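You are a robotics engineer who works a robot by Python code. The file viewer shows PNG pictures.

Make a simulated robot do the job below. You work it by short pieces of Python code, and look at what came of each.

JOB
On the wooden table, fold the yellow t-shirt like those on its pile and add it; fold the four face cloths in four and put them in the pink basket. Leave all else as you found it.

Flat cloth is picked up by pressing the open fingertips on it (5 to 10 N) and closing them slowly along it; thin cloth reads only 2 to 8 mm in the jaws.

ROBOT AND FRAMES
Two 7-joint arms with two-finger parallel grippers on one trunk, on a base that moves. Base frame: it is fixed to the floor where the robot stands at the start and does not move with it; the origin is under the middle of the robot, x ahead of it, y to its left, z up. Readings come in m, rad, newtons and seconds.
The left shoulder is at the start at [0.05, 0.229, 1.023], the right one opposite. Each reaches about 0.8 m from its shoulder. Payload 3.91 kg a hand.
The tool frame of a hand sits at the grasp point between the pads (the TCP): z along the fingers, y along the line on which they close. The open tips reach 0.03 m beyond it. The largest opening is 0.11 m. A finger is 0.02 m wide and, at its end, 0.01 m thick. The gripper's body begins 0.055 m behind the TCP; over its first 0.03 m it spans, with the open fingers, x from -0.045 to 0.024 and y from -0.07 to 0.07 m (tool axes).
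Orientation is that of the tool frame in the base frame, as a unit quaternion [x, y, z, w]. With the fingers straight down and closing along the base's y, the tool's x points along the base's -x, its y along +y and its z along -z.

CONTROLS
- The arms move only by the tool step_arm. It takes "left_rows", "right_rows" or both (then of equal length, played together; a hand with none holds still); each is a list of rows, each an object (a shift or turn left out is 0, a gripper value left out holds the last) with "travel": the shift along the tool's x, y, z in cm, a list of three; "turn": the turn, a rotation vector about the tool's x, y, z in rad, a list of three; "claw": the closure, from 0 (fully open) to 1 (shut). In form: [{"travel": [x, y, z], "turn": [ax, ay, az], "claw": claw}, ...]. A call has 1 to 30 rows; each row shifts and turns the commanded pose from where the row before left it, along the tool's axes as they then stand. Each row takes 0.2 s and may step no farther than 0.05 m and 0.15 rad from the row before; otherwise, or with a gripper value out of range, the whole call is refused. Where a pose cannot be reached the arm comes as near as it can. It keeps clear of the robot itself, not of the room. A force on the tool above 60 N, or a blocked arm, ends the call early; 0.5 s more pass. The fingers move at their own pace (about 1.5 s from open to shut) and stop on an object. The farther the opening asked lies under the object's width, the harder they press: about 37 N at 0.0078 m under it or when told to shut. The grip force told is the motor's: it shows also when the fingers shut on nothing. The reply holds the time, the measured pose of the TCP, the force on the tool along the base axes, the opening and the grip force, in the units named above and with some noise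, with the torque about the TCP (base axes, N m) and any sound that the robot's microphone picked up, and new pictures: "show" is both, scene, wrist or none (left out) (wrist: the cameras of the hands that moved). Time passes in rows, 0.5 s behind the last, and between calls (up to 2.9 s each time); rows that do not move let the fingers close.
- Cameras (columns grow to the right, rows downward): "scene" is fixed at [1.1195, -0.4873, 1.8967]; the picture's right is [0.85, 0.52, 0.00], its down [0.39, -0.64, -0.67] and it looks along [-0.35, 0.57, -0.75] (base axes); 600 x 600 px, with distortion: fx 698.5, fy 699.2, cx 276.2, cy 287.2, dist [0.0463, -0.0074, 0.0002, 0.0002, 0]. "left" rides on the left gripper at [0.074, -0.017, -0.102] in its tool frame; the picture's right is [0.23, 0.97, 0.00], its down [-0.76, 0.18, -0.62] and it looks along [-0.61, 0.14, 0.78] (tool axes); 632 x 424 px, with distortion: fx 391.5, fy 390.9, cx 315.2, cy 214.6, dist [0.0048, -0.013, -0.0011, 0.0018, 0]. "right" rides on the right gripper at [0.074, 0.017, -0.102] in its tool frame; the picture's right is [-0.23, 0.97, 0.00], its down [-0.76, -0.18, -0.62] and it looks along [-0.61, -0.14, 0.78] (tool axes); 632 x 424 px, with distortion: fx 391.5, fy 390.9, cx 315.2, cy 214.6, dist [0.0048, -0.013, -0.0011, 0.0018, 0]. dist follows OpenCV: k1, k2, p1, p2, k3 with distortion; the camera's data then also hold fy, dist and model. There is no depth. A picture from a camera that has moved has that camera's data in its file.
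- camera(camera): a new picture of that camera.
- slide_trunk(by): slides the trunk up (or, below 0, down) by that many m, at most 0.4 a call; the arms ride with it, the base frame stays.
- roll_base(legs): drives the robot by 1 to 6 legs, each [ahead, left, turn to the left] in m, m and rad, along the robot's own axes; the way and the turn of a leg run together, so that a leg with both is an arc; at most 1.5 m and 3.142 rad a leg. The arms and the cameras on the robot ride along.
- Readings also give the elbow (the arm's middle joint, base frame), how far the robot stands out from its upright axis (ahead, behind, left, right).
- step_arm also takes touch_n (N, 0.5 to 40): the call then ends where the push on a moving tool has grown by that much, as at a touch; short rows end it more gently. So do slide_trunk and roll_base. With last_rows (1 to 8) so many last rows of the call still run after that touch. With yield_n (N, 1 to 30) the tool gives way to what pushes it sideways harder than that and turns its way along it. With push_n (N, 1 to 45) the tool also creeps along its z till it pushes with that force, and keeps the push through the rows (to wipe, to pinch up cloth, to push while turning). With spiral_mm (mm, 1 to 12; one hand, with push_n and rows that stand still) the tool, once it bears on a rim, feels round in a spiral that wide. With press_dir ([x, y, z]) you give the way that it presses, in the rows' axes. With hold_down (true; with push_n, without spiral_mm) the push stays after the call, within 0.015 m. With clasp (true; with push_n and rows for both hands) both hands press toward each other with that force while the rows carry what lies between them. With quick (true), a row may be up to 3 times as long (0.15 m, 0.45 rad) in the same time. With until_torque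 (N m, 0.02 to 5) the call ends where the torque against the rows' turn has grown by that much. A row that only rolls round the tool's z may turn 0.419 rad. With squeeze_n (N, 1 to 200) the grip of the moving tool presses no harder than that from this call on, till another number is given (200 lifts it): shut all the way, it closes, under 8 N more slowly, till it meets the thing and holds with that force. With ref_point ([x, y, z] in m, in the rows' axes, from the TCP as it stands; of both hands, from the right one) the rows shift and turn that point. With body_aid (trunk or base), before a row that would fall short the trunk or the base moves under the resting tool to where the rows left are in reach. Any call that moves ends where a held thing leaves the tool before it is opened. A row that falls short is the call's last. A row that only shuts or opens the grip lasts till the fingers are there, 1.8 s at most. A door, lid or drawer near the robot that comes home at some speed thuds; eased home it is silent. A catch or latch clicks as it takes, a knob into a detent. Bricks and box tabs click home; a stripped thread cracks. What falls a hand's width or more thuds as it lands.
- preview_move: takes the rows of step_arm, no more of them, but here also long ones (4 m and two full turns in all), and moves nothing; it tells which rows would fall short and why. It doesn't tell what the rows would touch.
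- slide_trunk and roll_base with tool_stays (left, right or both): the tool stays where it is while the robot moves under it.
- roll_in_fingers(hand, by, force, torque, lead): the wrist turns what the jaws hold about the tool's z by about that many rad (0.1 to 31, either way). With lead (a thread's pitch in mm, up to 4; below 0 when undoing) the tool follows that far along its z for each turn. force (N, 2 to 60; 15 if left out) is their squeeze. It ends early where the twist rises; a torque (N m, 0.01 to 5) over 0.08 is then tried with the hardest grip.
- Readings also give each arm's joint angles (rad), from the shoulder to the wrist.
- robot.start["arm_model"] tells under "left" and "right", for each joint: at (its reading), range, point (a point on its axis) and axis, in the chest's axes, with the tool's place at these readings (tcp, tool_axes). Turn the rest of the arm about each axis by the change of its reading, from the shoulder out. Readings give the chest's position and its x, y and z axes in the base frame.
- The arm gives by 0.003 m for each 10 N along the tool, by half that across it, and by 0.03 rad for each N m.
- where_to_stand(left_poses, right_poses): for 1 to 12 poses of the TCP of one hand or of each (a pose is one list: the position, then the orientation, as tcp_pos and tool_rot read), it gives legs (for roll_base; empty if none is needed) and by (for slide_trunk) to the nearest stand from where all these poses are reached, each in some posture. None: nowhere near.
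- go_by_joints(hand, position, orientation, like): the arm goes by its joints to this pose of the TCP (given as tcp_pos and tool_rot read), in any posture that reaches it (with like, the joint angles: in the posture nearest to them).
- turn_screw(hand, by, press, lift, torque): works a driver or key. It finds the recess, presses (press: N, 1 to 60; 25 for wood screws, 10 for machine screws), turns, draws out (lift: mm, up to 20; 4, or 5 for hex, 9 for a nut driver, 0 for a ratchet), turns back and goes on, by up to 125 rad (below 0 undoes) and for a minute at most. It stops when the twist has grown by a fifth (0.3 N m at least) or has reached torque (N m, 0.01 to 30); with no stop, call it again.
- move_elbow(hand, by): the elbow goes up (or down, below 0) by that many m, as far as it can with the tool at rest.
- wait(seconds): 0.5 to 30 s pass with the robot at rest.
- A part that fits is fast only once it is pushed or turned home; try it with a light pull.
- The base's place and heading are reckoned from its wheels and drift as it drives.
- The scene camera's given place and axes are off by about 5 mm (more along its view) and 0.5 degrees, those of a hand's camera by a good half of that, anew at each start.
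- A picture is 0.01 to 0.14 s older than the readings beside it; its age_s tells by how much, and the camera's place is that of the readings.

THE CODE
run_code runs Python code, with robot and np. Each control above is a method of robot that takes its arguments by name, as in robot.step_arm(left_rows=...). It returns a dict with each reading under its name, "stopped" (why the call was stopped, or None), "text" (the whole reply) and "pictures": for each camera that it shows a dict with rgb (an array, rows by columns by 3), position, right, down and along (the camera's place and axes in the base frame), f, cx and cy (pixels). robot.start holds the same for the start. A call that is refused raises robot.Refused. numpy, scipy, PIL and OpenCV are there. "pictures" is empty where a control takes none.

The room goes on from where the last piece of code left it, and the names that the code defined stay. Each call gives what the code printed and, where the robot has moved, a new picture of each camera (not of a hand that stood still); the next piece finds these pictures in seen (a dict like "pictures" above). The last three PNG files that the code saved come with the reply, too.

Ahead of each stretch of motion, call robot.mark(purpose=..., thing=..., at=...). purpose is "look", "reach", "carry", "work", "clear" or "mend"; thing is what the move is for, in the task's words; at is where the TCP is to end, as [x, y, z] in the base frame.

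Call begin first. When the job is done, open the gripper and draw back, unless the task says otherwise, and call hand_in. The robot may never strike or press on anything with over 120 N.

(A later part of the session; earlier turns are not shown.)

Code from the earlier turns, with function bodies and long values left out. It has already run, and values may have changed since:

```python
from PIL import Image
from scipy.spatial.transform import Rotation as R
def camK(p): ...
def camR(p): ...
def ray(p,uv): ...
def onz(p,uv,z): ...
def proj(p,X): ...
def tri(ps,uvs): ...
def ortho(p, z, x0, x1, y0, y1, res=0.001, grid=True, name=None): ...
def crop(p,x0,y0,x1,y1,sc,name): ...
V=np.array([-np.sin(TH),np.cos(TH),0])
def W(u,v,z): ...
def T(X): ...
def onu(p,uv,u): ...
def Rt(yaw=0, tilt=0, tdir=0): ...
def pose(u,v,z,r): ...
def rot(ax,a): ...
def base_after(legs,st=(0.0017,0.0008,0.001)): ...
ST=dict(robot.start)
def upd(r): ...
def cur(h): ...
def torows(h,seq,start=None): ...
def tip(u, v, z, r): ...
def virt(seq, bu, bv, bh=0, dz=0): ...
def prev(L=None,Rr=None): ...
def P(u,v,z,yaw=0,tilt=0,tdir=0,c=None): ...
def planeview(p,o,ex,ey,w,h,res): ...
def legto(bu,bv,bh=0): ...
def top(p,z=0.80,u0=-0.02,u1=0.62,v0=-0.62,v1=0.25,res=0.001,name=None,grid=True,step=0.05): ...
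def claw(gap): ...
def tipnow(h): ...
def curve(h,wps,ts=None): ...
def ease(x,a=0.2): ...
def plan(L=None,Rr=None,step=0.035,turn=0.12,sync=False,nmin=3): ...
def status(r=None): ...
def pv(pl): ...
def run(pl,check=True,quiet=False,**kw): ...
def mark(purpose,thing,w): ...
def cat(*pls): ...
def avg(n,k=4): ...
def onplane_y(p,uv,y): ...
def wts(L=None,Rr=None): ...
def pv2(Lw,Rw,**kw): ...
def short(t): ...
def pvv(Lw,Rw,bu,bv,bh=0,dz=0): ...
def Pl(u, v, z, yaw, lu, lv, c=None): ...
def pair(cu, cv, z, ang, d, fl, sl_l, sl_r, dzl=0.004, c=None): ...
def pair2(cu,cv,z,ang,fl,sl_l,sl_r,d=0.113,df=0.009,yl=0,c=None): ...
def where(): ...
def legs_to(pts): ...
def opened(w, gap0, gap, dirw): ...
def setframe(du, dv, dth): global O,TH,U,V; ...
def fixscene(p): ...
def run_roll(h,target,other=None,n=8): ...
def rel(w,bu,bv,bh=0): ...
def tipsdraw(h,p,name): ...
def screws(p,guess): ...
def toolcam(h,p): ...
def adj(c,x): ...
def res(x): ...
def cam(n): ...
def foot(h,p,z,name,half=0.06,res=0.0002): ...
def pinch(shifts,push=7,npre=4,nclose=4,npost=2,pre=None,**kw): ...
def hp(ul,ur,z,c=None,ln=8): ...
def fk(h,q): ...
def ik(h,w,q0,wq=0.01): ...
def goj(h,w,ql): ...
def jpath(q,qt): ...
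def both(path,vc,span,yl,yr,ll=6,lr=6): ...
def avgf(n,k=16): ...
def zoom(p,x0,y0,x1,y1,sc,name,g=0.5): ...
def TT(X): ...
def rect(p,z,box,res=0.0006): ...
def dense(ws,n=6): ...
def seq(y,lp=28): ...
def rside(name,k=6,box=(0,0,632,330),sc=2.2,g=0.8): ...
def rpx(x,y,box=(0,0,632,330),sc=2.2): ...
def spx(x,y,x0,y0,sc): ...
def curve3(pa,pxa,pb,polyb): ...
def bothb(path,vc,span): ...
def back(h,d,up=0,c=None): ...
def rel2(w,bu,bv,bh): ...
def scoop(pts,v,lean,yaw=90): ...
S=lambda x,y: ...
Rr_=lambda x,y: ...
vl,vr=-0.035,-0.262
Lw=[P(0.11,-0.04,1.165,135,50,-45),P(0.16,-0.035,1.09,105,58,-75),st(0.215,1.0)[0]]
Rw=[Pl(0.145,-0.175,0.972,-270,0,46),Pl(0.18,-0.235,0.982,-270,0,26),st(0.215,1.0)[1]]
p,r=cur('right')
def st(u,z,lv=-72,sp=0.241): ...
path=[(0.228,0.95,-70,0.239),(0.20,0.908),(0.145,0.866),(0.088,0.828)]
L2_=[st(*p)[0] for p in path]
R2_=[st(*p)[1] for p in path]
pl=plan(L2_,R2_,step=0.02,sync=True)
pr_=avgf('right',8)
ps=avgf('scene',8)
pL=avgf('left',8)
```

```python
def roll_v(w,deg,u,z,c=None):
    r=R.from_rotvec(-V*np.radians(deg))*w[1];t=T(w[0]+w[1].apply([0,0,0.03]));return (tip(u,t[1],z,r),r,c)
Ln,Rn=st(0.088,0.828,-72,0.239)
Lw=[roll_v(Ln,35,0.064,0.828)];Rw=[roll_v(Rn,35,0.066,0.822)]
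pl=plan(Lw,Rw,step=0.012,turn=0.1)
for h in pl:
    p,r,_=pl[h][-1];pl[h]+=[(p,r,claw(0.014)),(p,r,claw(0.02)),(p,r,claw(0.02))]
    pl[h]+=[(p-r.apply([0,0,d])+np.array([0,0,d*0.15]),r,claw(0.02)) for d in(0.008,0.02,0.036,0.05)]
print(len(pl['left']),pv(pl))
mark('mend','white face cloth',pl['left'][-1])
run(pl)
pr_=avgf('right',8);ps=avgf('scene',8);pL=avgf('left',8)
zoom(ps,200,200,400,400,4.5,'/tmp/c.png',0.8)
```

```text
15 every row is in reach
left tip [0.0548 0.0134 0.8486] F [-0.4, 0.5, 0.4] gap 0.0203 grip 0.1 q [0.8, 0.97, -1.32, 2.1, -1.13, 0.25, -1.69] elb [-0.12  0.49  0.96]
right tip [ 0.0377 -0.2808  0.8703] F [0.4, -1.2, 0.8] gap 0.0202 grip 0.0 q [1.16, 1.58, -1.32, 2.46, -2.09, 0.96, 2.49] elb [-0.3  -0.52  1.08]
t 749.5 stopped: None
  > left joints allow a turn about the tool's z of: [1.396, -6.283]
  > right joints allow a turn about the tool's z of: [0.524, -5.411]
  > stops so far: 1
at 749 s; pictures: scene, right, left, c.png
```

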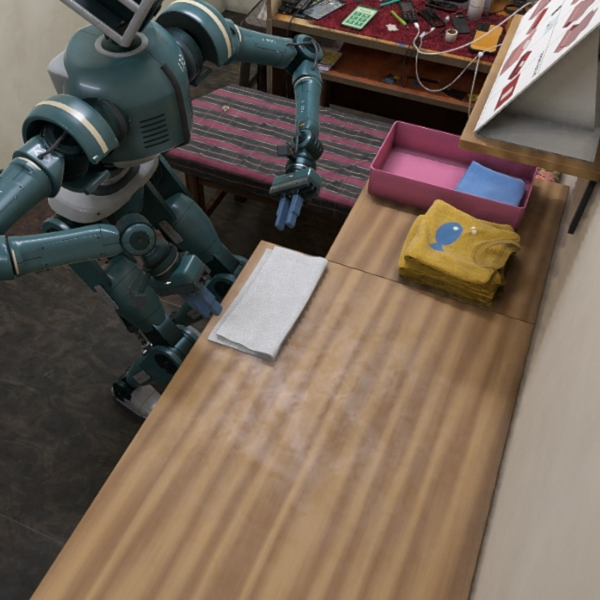

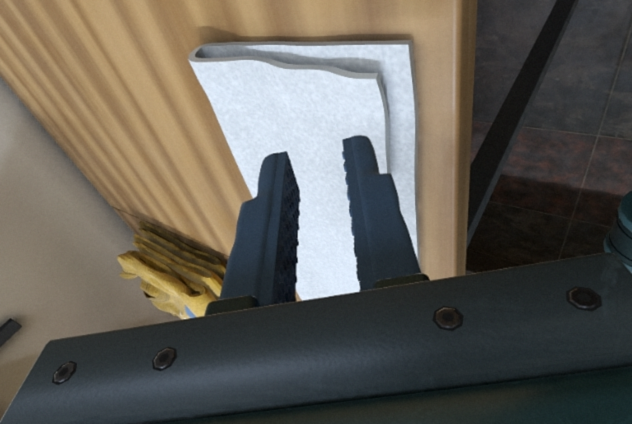

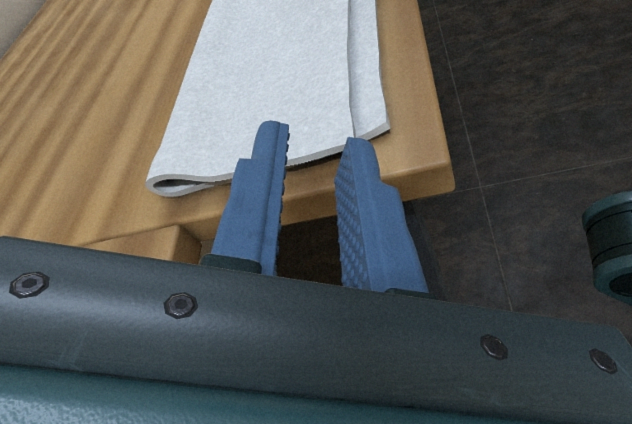

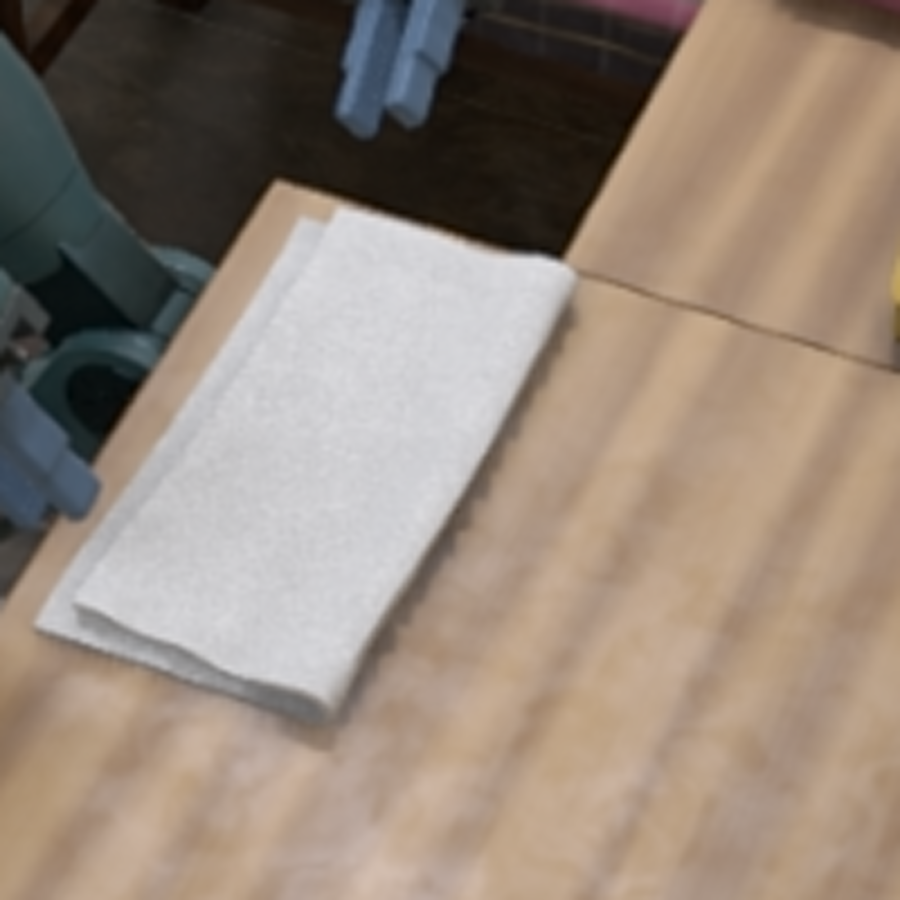

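```python
S=lambda x,y:spx(x,y,200,200,4.5)
for k,(a,z) in {'botL':((299,217),0.806),'topL':((337,208),0.811),'crL':((577,270),0.812),'botR':((36,627),0.804),'topR':((76,603),0.815),'crR':((333,708),0.812)}.items():
    print(k,TT(onz(ps,S(*a),z)[0]))
for k,(a,z) in {'botL':((389,128),0.806),'topL':((357,140),0.811),'crL':((147,182),0.812)}.items():
    print('left',k,TT(onz(pL,np.array(a,float),z)[0]))
for k,(a,z) in {'botR':((412,43),0.805),'topR':((379,76),0.815),'crR':((189,59),0.812)}.items():
    print('right',k,TT(onz(pr_,np.array(a,float),z)[0]))
Lw=[Pl(0.06,0.0,0.885,75,20,-55,claw(0.03)),Pl(0.08,-0.08,0.90,35,8,-25,claw(0.045)),P(0.088,-0.135,0.86,0,0,0,claw(0.048))]
Rw=[Pl(0.06,-0.32,0.92,-270,18,14),Pl(0.10,-0.35,0.94,-270,0,25)]
pl=plan(Lw,Rw);print(len(pl['left']),pv(pl))
print(prev(Lw+[P(0.088,-0.135,0.795,0)],Rw+[Rw[-1]]*2))
```

```text
botL [ 0.021  -0.0244  0.806 ]
topL [ 0.0375 -0.0158  0.811 ]
crL [ 0.1603 -0.0091  0.812 ]
botR [ 0.0184 -0.2991  0.804 ]
topR [ 0.0329 -0.2877  0.815 ]
crR [ 0.1572 -0.2923  0.812 ]
left botL [ 0.0338 -0.0357  0.806 ]
left topL [ 0.0493 -0.0274  0.811 ]
left crL [ 0.19   -0.0331  0.812 ]
right botR [ 0.0244 -0.2982  0.805 ]
right topR [ 0.0368 -0.2873  0.815 ]
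right crR [ 0.1731 -0.2866  0.812 ]
21 every row is in reach
every row is in reach
at 749 s; pictures: scene
```

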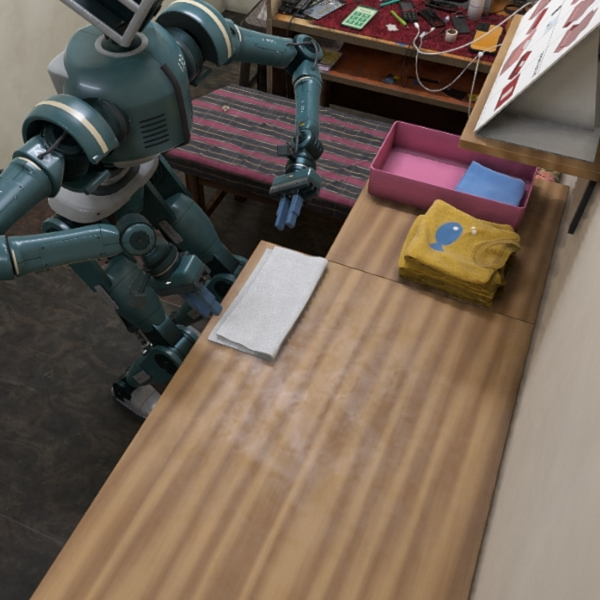

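```python
Lw=[Pl(0.06,0.0,0.885,75,20,-55,claw(0.03)),Pl(0.08,-0.08,0.905,35,8,-25,claw(0.045)),P(0.087,-0.144,0.875,0,0,0,claw(0.048))]
Rw=[Pl(0.06,-0.32,0.92,-270,18,14),Pl(0.10,-0.37,0.94,-270,0,25)]
mark('reach','white face cloth',Lw[-1])
run(plan(Lw,Rw))
pL=avgf('left',8)
top(pL,z=0.810,u0=-0.02,u1=0.22,v0=-0.33,v1=0.02,res=0.0004,name='/tmp/a.png',step=0.02)
```

```text
left tip [ 0.0879 -0.1443  0.8758] F [0.0, -0.3, 0.0] gap 0.0483 grip 0.2 q [1.62, -0.2, -1.59, 1.15, -1.52, 1.55, -1.72] elb [0.02 0.15 1.1 ]
right tip [ 0.0992 -0.3696  0.9402] F [0.0, -0.5, 0.6] gap 0.0202 grip 0.1 q [1.44, 1.21, -1.21, 1.47, -1.21, 1.7, 1.83] elb [-0.19 -0.5   1.07]
t 754.3 stopped: None
  > left joints allow a turn about the tool's z of: [1.222, -4.712]
  > right joints allow a turn about the tool's z of: [1.222, -4.887]
  > stops so far: 1
at 754 s; pictures: scene, right, left, a.png
```

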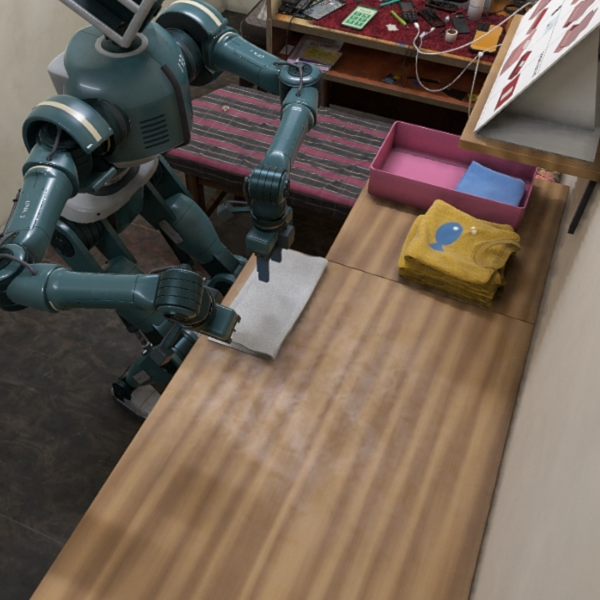

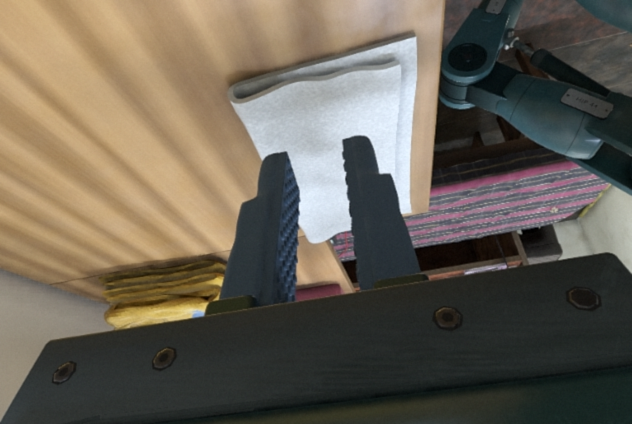

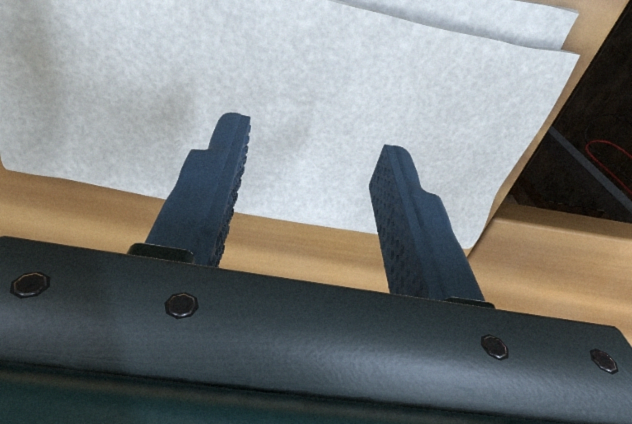

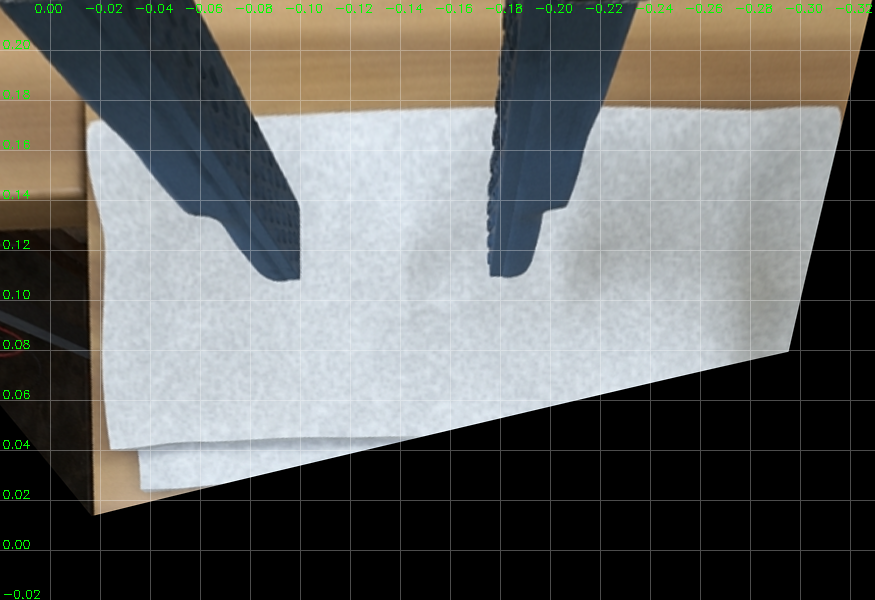

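```python
Lw=[P(0.090,-0.154,0.84,0),P(0.090,-0.155,0.819,0)]
mark('work','white face cloth',Lw[-1])
run(plan(Lw,None,step=0.02),quiet=True)
pinch({'left':(0,0)},push=8,npre=4,nclose=7,npost=3,squeeze_n=25)
```

```text
left tip [ 0.0895 -0.1544  0.8101] F [-0.8, 1.3, 8.7] gap 0.0106 grip 21.8 q [1.51, -0.26, -1.68, 1.05, -1.58, 1.46, -1.76] elb [0.02 0.13 1.06]
right tip [ 0.0989 -0.3695  0.9406] F [0.0, -0.2, 0.7] gap 0.0202 grip 0.2 q [1.44, 1.21, -1.21, 1.47, -1.21, 1.7, 1.83] elb [-0.19 -0.5   1.07]
t 759.4 stopped: None
  > left joints allow a turn about the tool's z of: [1.222, -4.712]
  > stops so far: 1
at 759 s; pictures: scene, left
```

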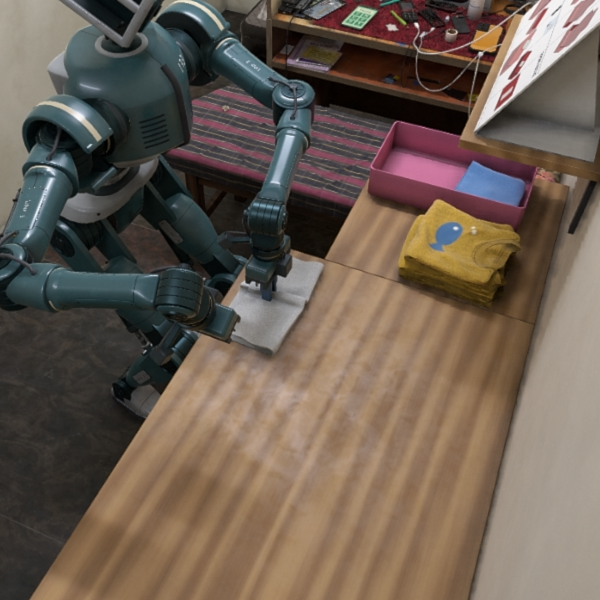

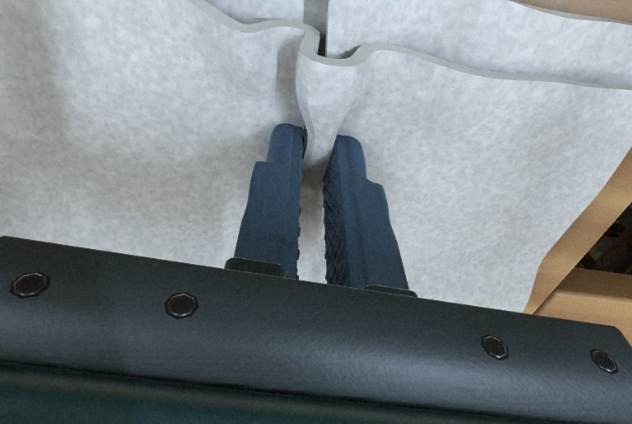

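```python
Lw=[P(0.09,-0.153,0.88,2),P(0.09,-0.13,0.96,20),P(0.088,0.0,0.975,62,3),P(0.088,0.105,0.945,90,6)]
Rw=[Pl(0.10,-0.365,0.94,-270,0,25),Pl(0.10,-0.35,0.938,-270,0,27),Pl(0.115,-0.23,0.915,-269,0,36,claw(0.07)),Pl(0.125,-0.11,0.893,-268,0,42,claw(0.108))]
pl=plan(Lw,Rw,step=0.028,sync=True);print(len(pl['left']),pv(pl))
mark('work','white face cloth',Lw[-1])
run(pl)
```

```text
26 every row is in reach
left tip [0.0879 0.1047 0.9421] F [0.0, -0.3, -0.4] gap 0.0075 grip 26.9 q [1.78, 0.61, -1.55, 1.95, -1.47, 1.62, -0.16] elb [-0.    0.4   1.14]
right tip [ 0.1269 -0.1108  0.8931] F [-0.1, -0.5, 1.0] gap 0.1083 grip 0.1 q [1.25, 0.87, -1.23, 1.7, -1.2, 1.21, 2.19] elb [-0.11 -0.44  1.02]
t 765.1 stopped: None
  > left joints allow a turn about the tool's z of: [2.793, -3.142]
  > right joints allow a turn about the tool's z of: [0.873, -5.236]
  > stops so far: 1
at 765 s; pictures: scene, right, left
```

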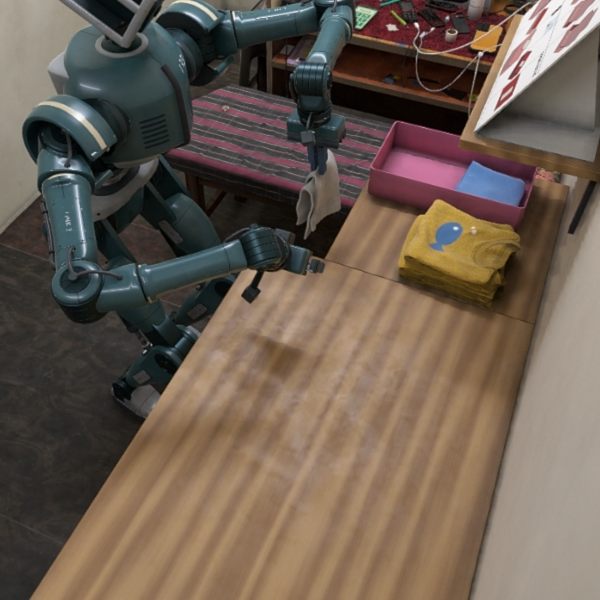

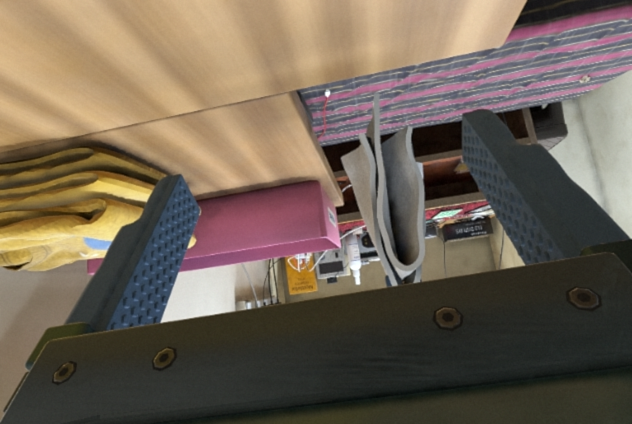

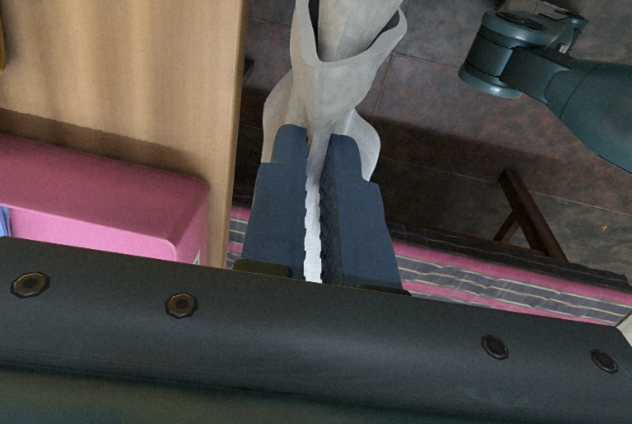

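```python
B=dict(box=(220,40,500,320),sc=3.2)
pr_=rside('/tmp/a.png',8,g=0.9,**B);ps=avgf('scene',8)
zoom(ps,240,100,400,260,5,'/tmp/c.png',0.8)
```

```text
at 768 s; pictures: a.png, c.png
```

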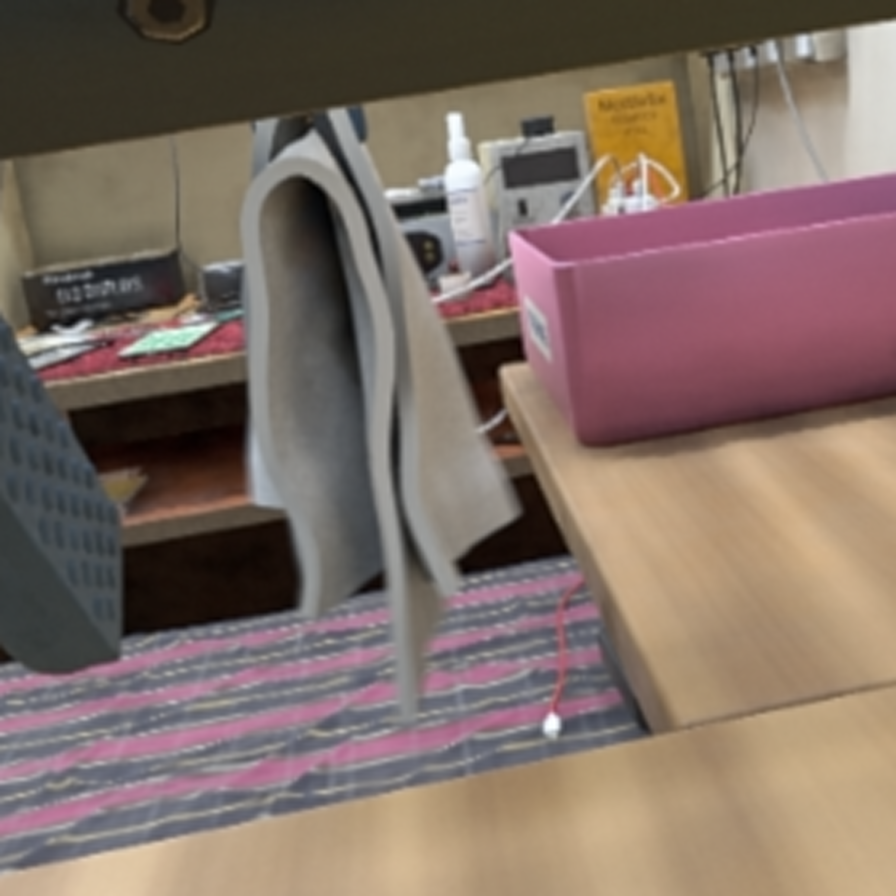

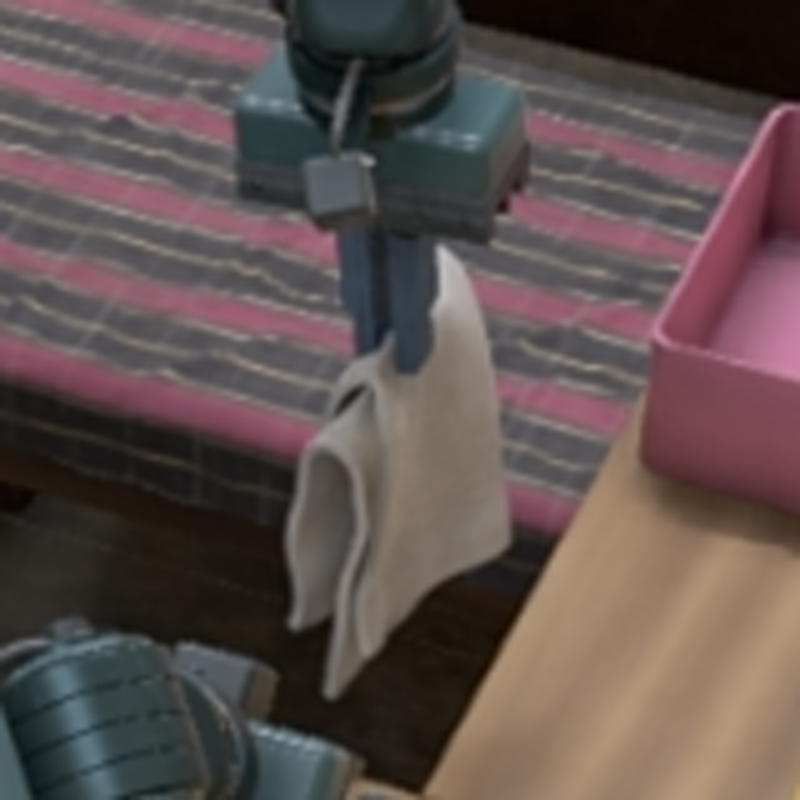

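```python
S=lambda x,y:spx(x,y,240,100,5)
for k,(a,b) in {'in-u':((310,615),(292,630)),'in+u':((408,718),(330,698)),'out+u':((450,590),(368,658)),'inloop':((300,168),(330,440)),'cr+u':((521,515),(510,548))}.items():
    X,e=tri([pr_,ps],[rpx(*a,**B),S(*b)]);print(k,TT(X),e)
pL=avgf('left',8);zoom(pL,220,0,440,290,3.2,'/tmp/b.png',0.8)
zoom(pr_,340,100,450,300,4.6,'/tmp/a.png',0.6);Image.open('/tmp/a.png').rotate(180).save('/tmp/a.png')
```

```text
in-u [0.0684 0.0485 0.8265] [array([2.6, 0.4]), array([0.8, 0.5])]
in+u [0.0887 0.0446 0.7958] [array([1.9, 0.6]), array([0.6, 0.5])]
out+u [0.1052 0.045  0.827 ] [array([1.3, 0.4]), array([0.4, 0.3])]
inloop [0.0839 0.0511 0.9381] [array([5.4, 0.9]), array([1.8, 0.9])]
cr+u [0.1314 0.1591 0.8074] [array([0.8, 0.3]), array([0.3, 0.3])]
at 768 s; pictures: b.png, a.png
```

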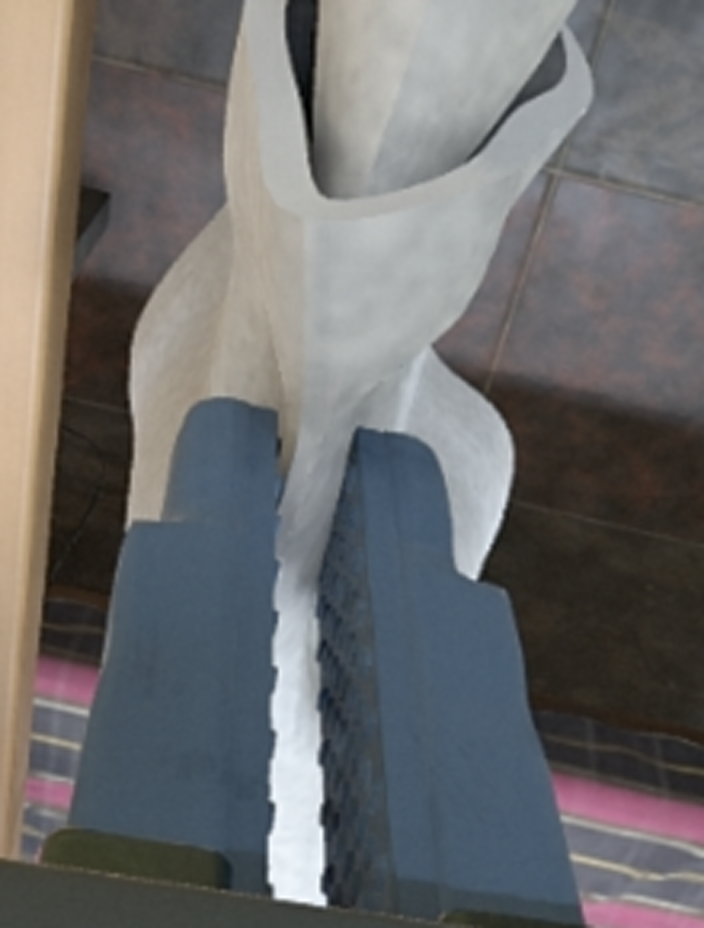

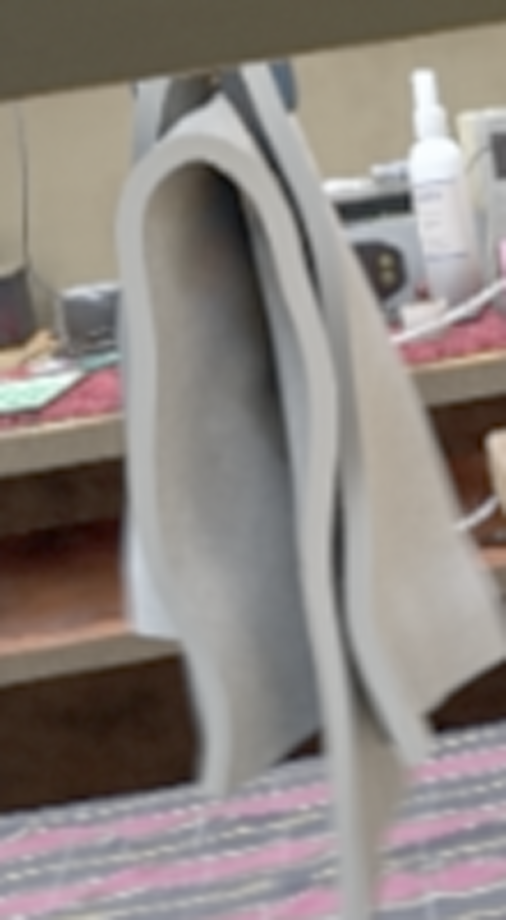

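```python
Lw=[P(0.10,0.107,0.915,90,5),P(0.125,0.11,0.865,90,2),P(0.18,0.11,0.843,90,0),P(0.235,0.11,0.831,90,-3)]
mark('work','white face cloth',Lw[-1])
run(plan(Lw,None,step=0.018))
B=dict(box=(180,60,400,220),sc=4.6)
pr_=rside('/tmp/a.png',8,g=0.9,**B)
```

```text
left tip [0.2351 0.1092 0.8312] F [-0.5, -0.2, -0.1] gap 0.0074 grip 26.5 q [1.54, 0.35, -1.64, 1.13, -1.52, 1.52, -0.74] elb [0.03 0.32 1.07]
right tip [ 0.1268 -0.1107  0.8931] F [0.1, -0.5, 1.0] gap 0.1083 grip 0.2 q [1.25, 0.87, -1.23, 1.7, -1.2, 1.2, 2.19] elb [-0.11 -0.44  1.02]
t 771.4 stopped: None
  > left joints allow a turn about the tool's z of: [2.269, -3.665]
  > stops so far: 1
at 772 s; pictures: scene, left, a.png
```

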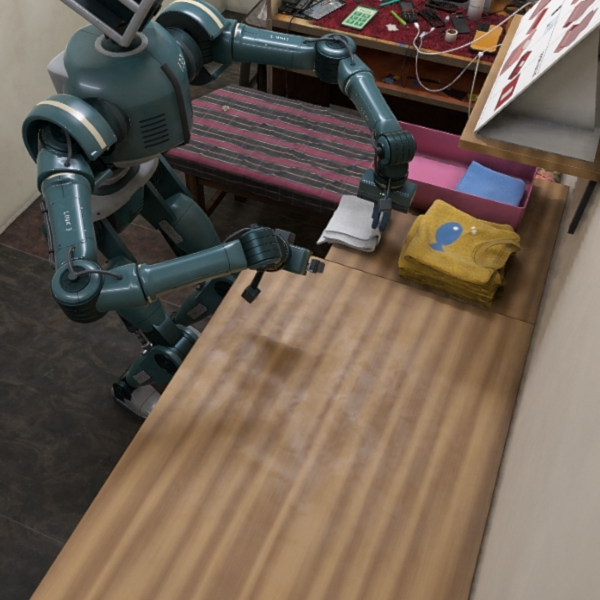

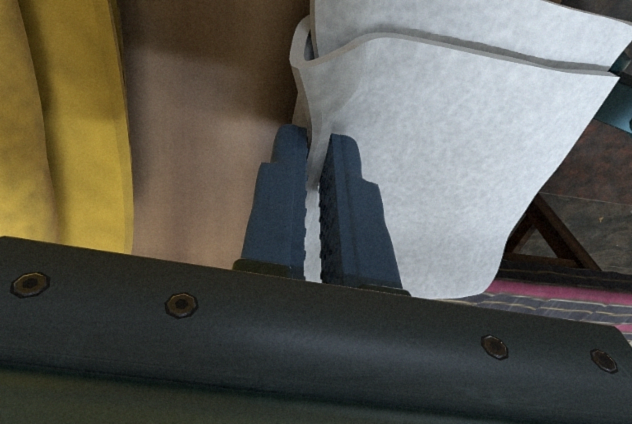

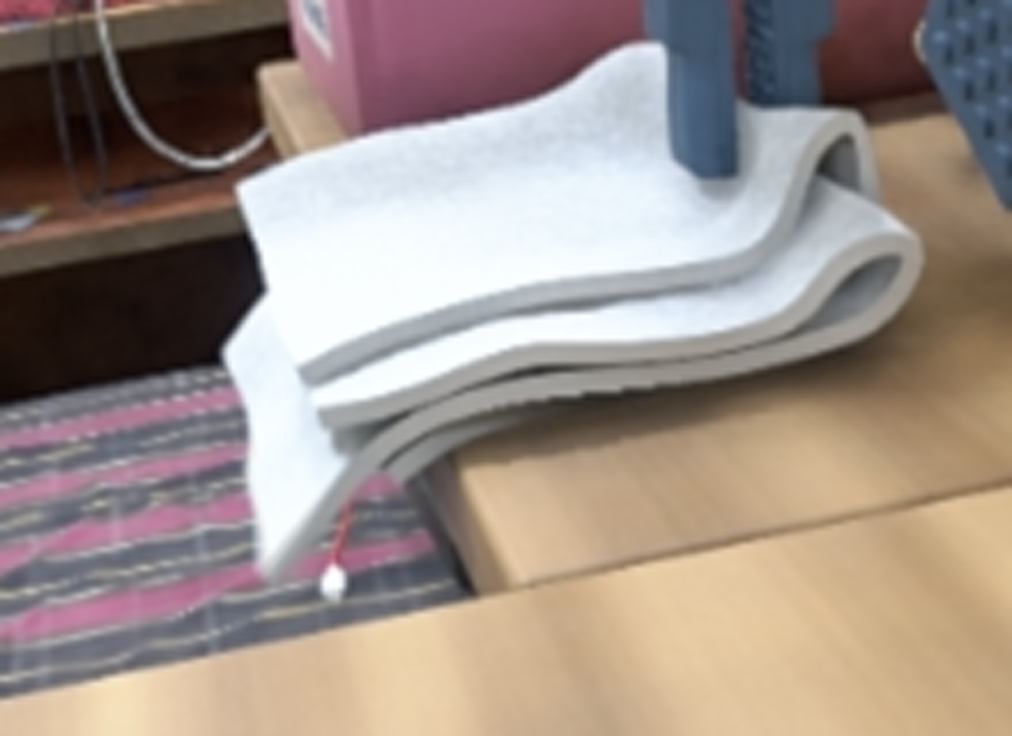

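```python
p,r=cur('left')
Lw=[P(0.237,0.11,0.86,90,0,0,claw(0.026)),P(0.20,0.112,0.89,90,14,0,claw(0.045)),P(0.11,0.116,0.875,90,42,0,claw(0.09)),P(0.08,0.118,0.835,90,55,0,0.0)]
pl=plan(Lw,None,step=0.028)
pl['left']=[(p,r,claw(0.016)),(p,r,claw(0.024)),(p,r,claw(0.024))]+[(a,b,min(c,claw(0.024))) for a,b,c in pl['left']]
print(len(pl['left']),pv(pl))
mark('reach','white face cloth',Lw[-1])
run(pl)
pr_=rside('/tmp/a.png',8,g=0.9,**B);pL=avgf('left',8);zoom(pL,150,0,500,280,3,'/tmp/b.png',0.9)
```

```text
15 every row is in reach
left tip [0.0795 0.1183 0.8352] F [-0.4, 0.2, 0.5] gap 0.1078 grip 0.0 q [1.5, 0.55, -2.08, 2.43, -2.88, 1.75, 0.51] elb [0.01 0.38 1.06]
right tip [ 0.1268 -0.1107  0.8932] F [0.2, -0.5, 1.0] gap 0.1083 grip 0.0 q [1.25, 0.87, -1.23, 1.7, -1.2, 1.2, 2.19] elb [-0.11 -0.44  1.02]
t 776.1 stopped: None
  > left joints allow a turn about the tool's z of: [4.189, -2.443]
  > stops so far: 1
at 776 s; pictures: scene, left, a.png, b.png
```

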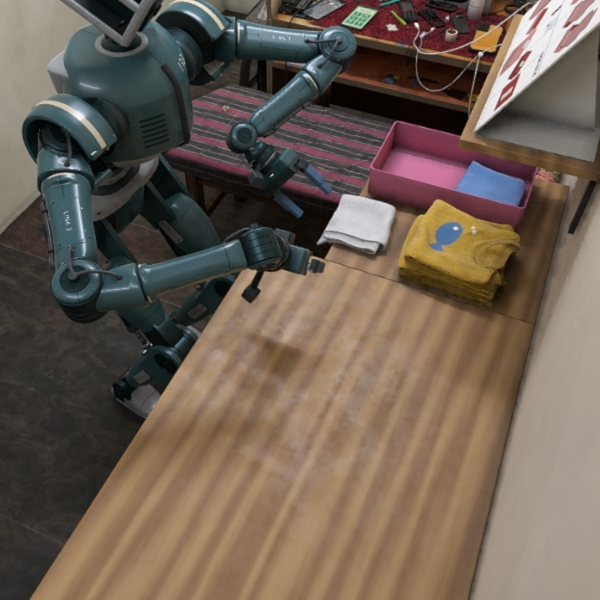

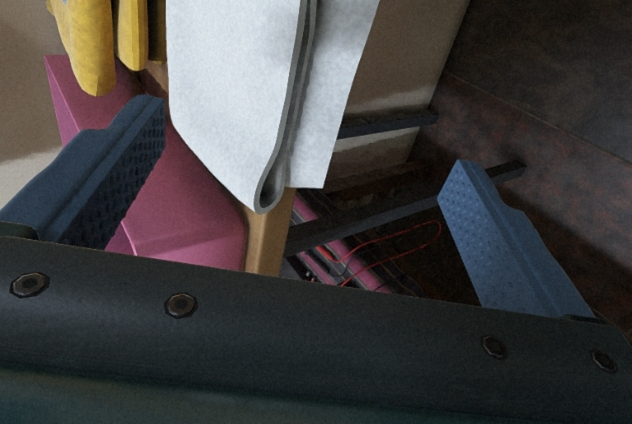

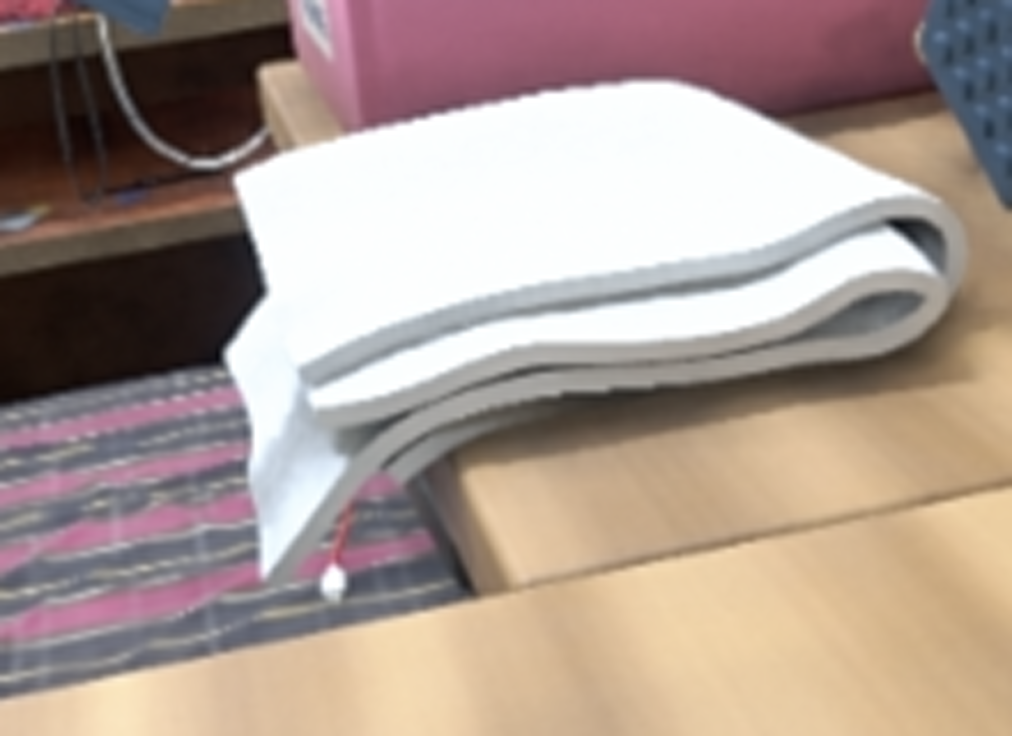

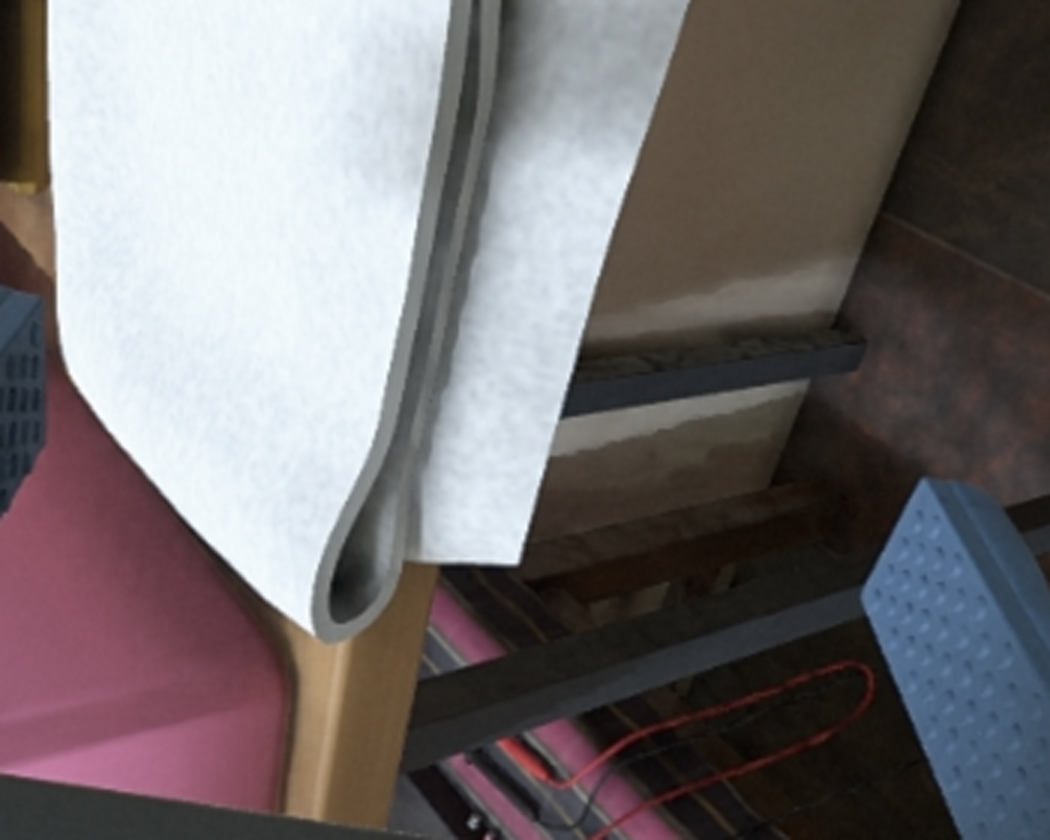

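```python
S=lambda x,y:spx(x,y,150,0,3);ps=avgf('scene',8)
for k,(a,b) in {'crTop':((234,182),(330,635)),'crBot':((224,355),(521,564))}.items():
    X,e=tri([pr_,pL],[rpx(*a,**B),S(*b)]);print(k,TT(X),e)
print('L3 end');_=curve3(pL,[S(*b) for b in [(690,2),(630,180),(570,385)]],pr_,[rpx(*a,**B) for a in [(268,582),(250,480),(248,420),(224,355)]])
print('L1 end');_=curve3(pL,[S(*b) for b in [(453,2),(425,200),(385,420)]],pr_,[rpx(*a,**B) for a in [(302,372),(265,290),(234,182)]])
for k,a,v in [('L1',(305,376),0.062),('L2',(318,415),0.045),('L3',(268,582),0.04),('L4',(393,474),0.052),('fold',(965,260),0.06)]:
    d=ray(pr_,rpx(*a,**B))[0];o=np.array(pr_['position']);t=(v-T(o)[1])/(d@V);print(k,TT(o+d*t))
zoom(ps,300,180,410,270,8,'/tmp/c.png',0.9)
```

```text
crTop [0.1232 0.1851 0.8263] [array([ 0.2, -0.7]), array([-1.5,  0.1])]
crBot [0.1145 0.1701 0.7887] [array([-0.4,  1. ]), array([ 2.1, -0.1])]
L3 end
[0.1145 0.0705 0.7899] 0.3
[0.1152 0.096  0.7906] 0.1
[0.1156 0.1318 0.7901] 0.0
L1 end
[0.1259 0.0764 0.8221] 0.3
[0.1247 0.103  0.8213] 0.3
[0.1244 0.1401 0.8213] 0.1
L1 [0.1278 0.062  0.8183]
L2 [0.1282 0.045  0.8169]
L3 [0.1145 0.04   0.79  ]
L4 [0.1405 0.052  0.8   ]
fold [0.2592 0.06   0.8168]
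at 776 s; pictures: c.png
```

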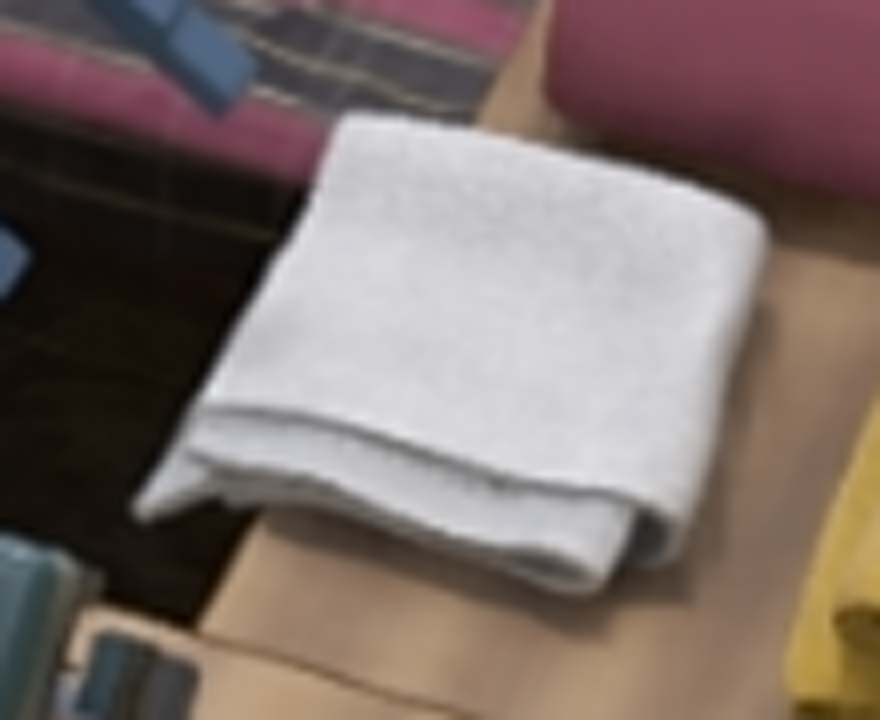

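```python
w=scoop([(0.085,0.770,0.10),(0.125,0.762,0.095),(0.143,0.766,0.09),(0.141,0.778,0.08),(0.137,0.788,0.066),(0.137,0.797,0.054),(0.141,0.806,0.044)],0.114,62)
pl=plan(w,None,step=0.012);print(len(pl['left']),pv(pl))
mark('reach','white face cloth',w[-1])
run(pl,touch_n=8)
pr_=rside('/tmp/a.png',8,g=0.9,**B);pL=avgf('left',8);zoom(pL,150,0,500,280,3,'/tmp/b.png',0.9)
```

```text
14 every row is in reach
left tip [0.1523 0.1145 0.826 ] F [-0.7, 0.6, 0.5] gap 0.0443 grip 0.0 q [1.82, 0.31, -2.44, 2.21, -2.83, 1.5, 0.85] elb [0.03 0.32 1.14]
right tip [ 0.1268 -0.1107  0.8931] F [0.0, -0.5, 1.1] gap 0.1083 grip 0.1 q [1.25, 0.87, -1.23, 1.7, -1.2, 1.21, 2.19] elb [-0.11 -0.44  1.02]
t 781.7 stopped: None
  > left joints allow a turn about the tool's z of: [4.014, -2.269]
  > stops so far: 1
at 782 s; pictures: scene, left, a.png, b.png
```

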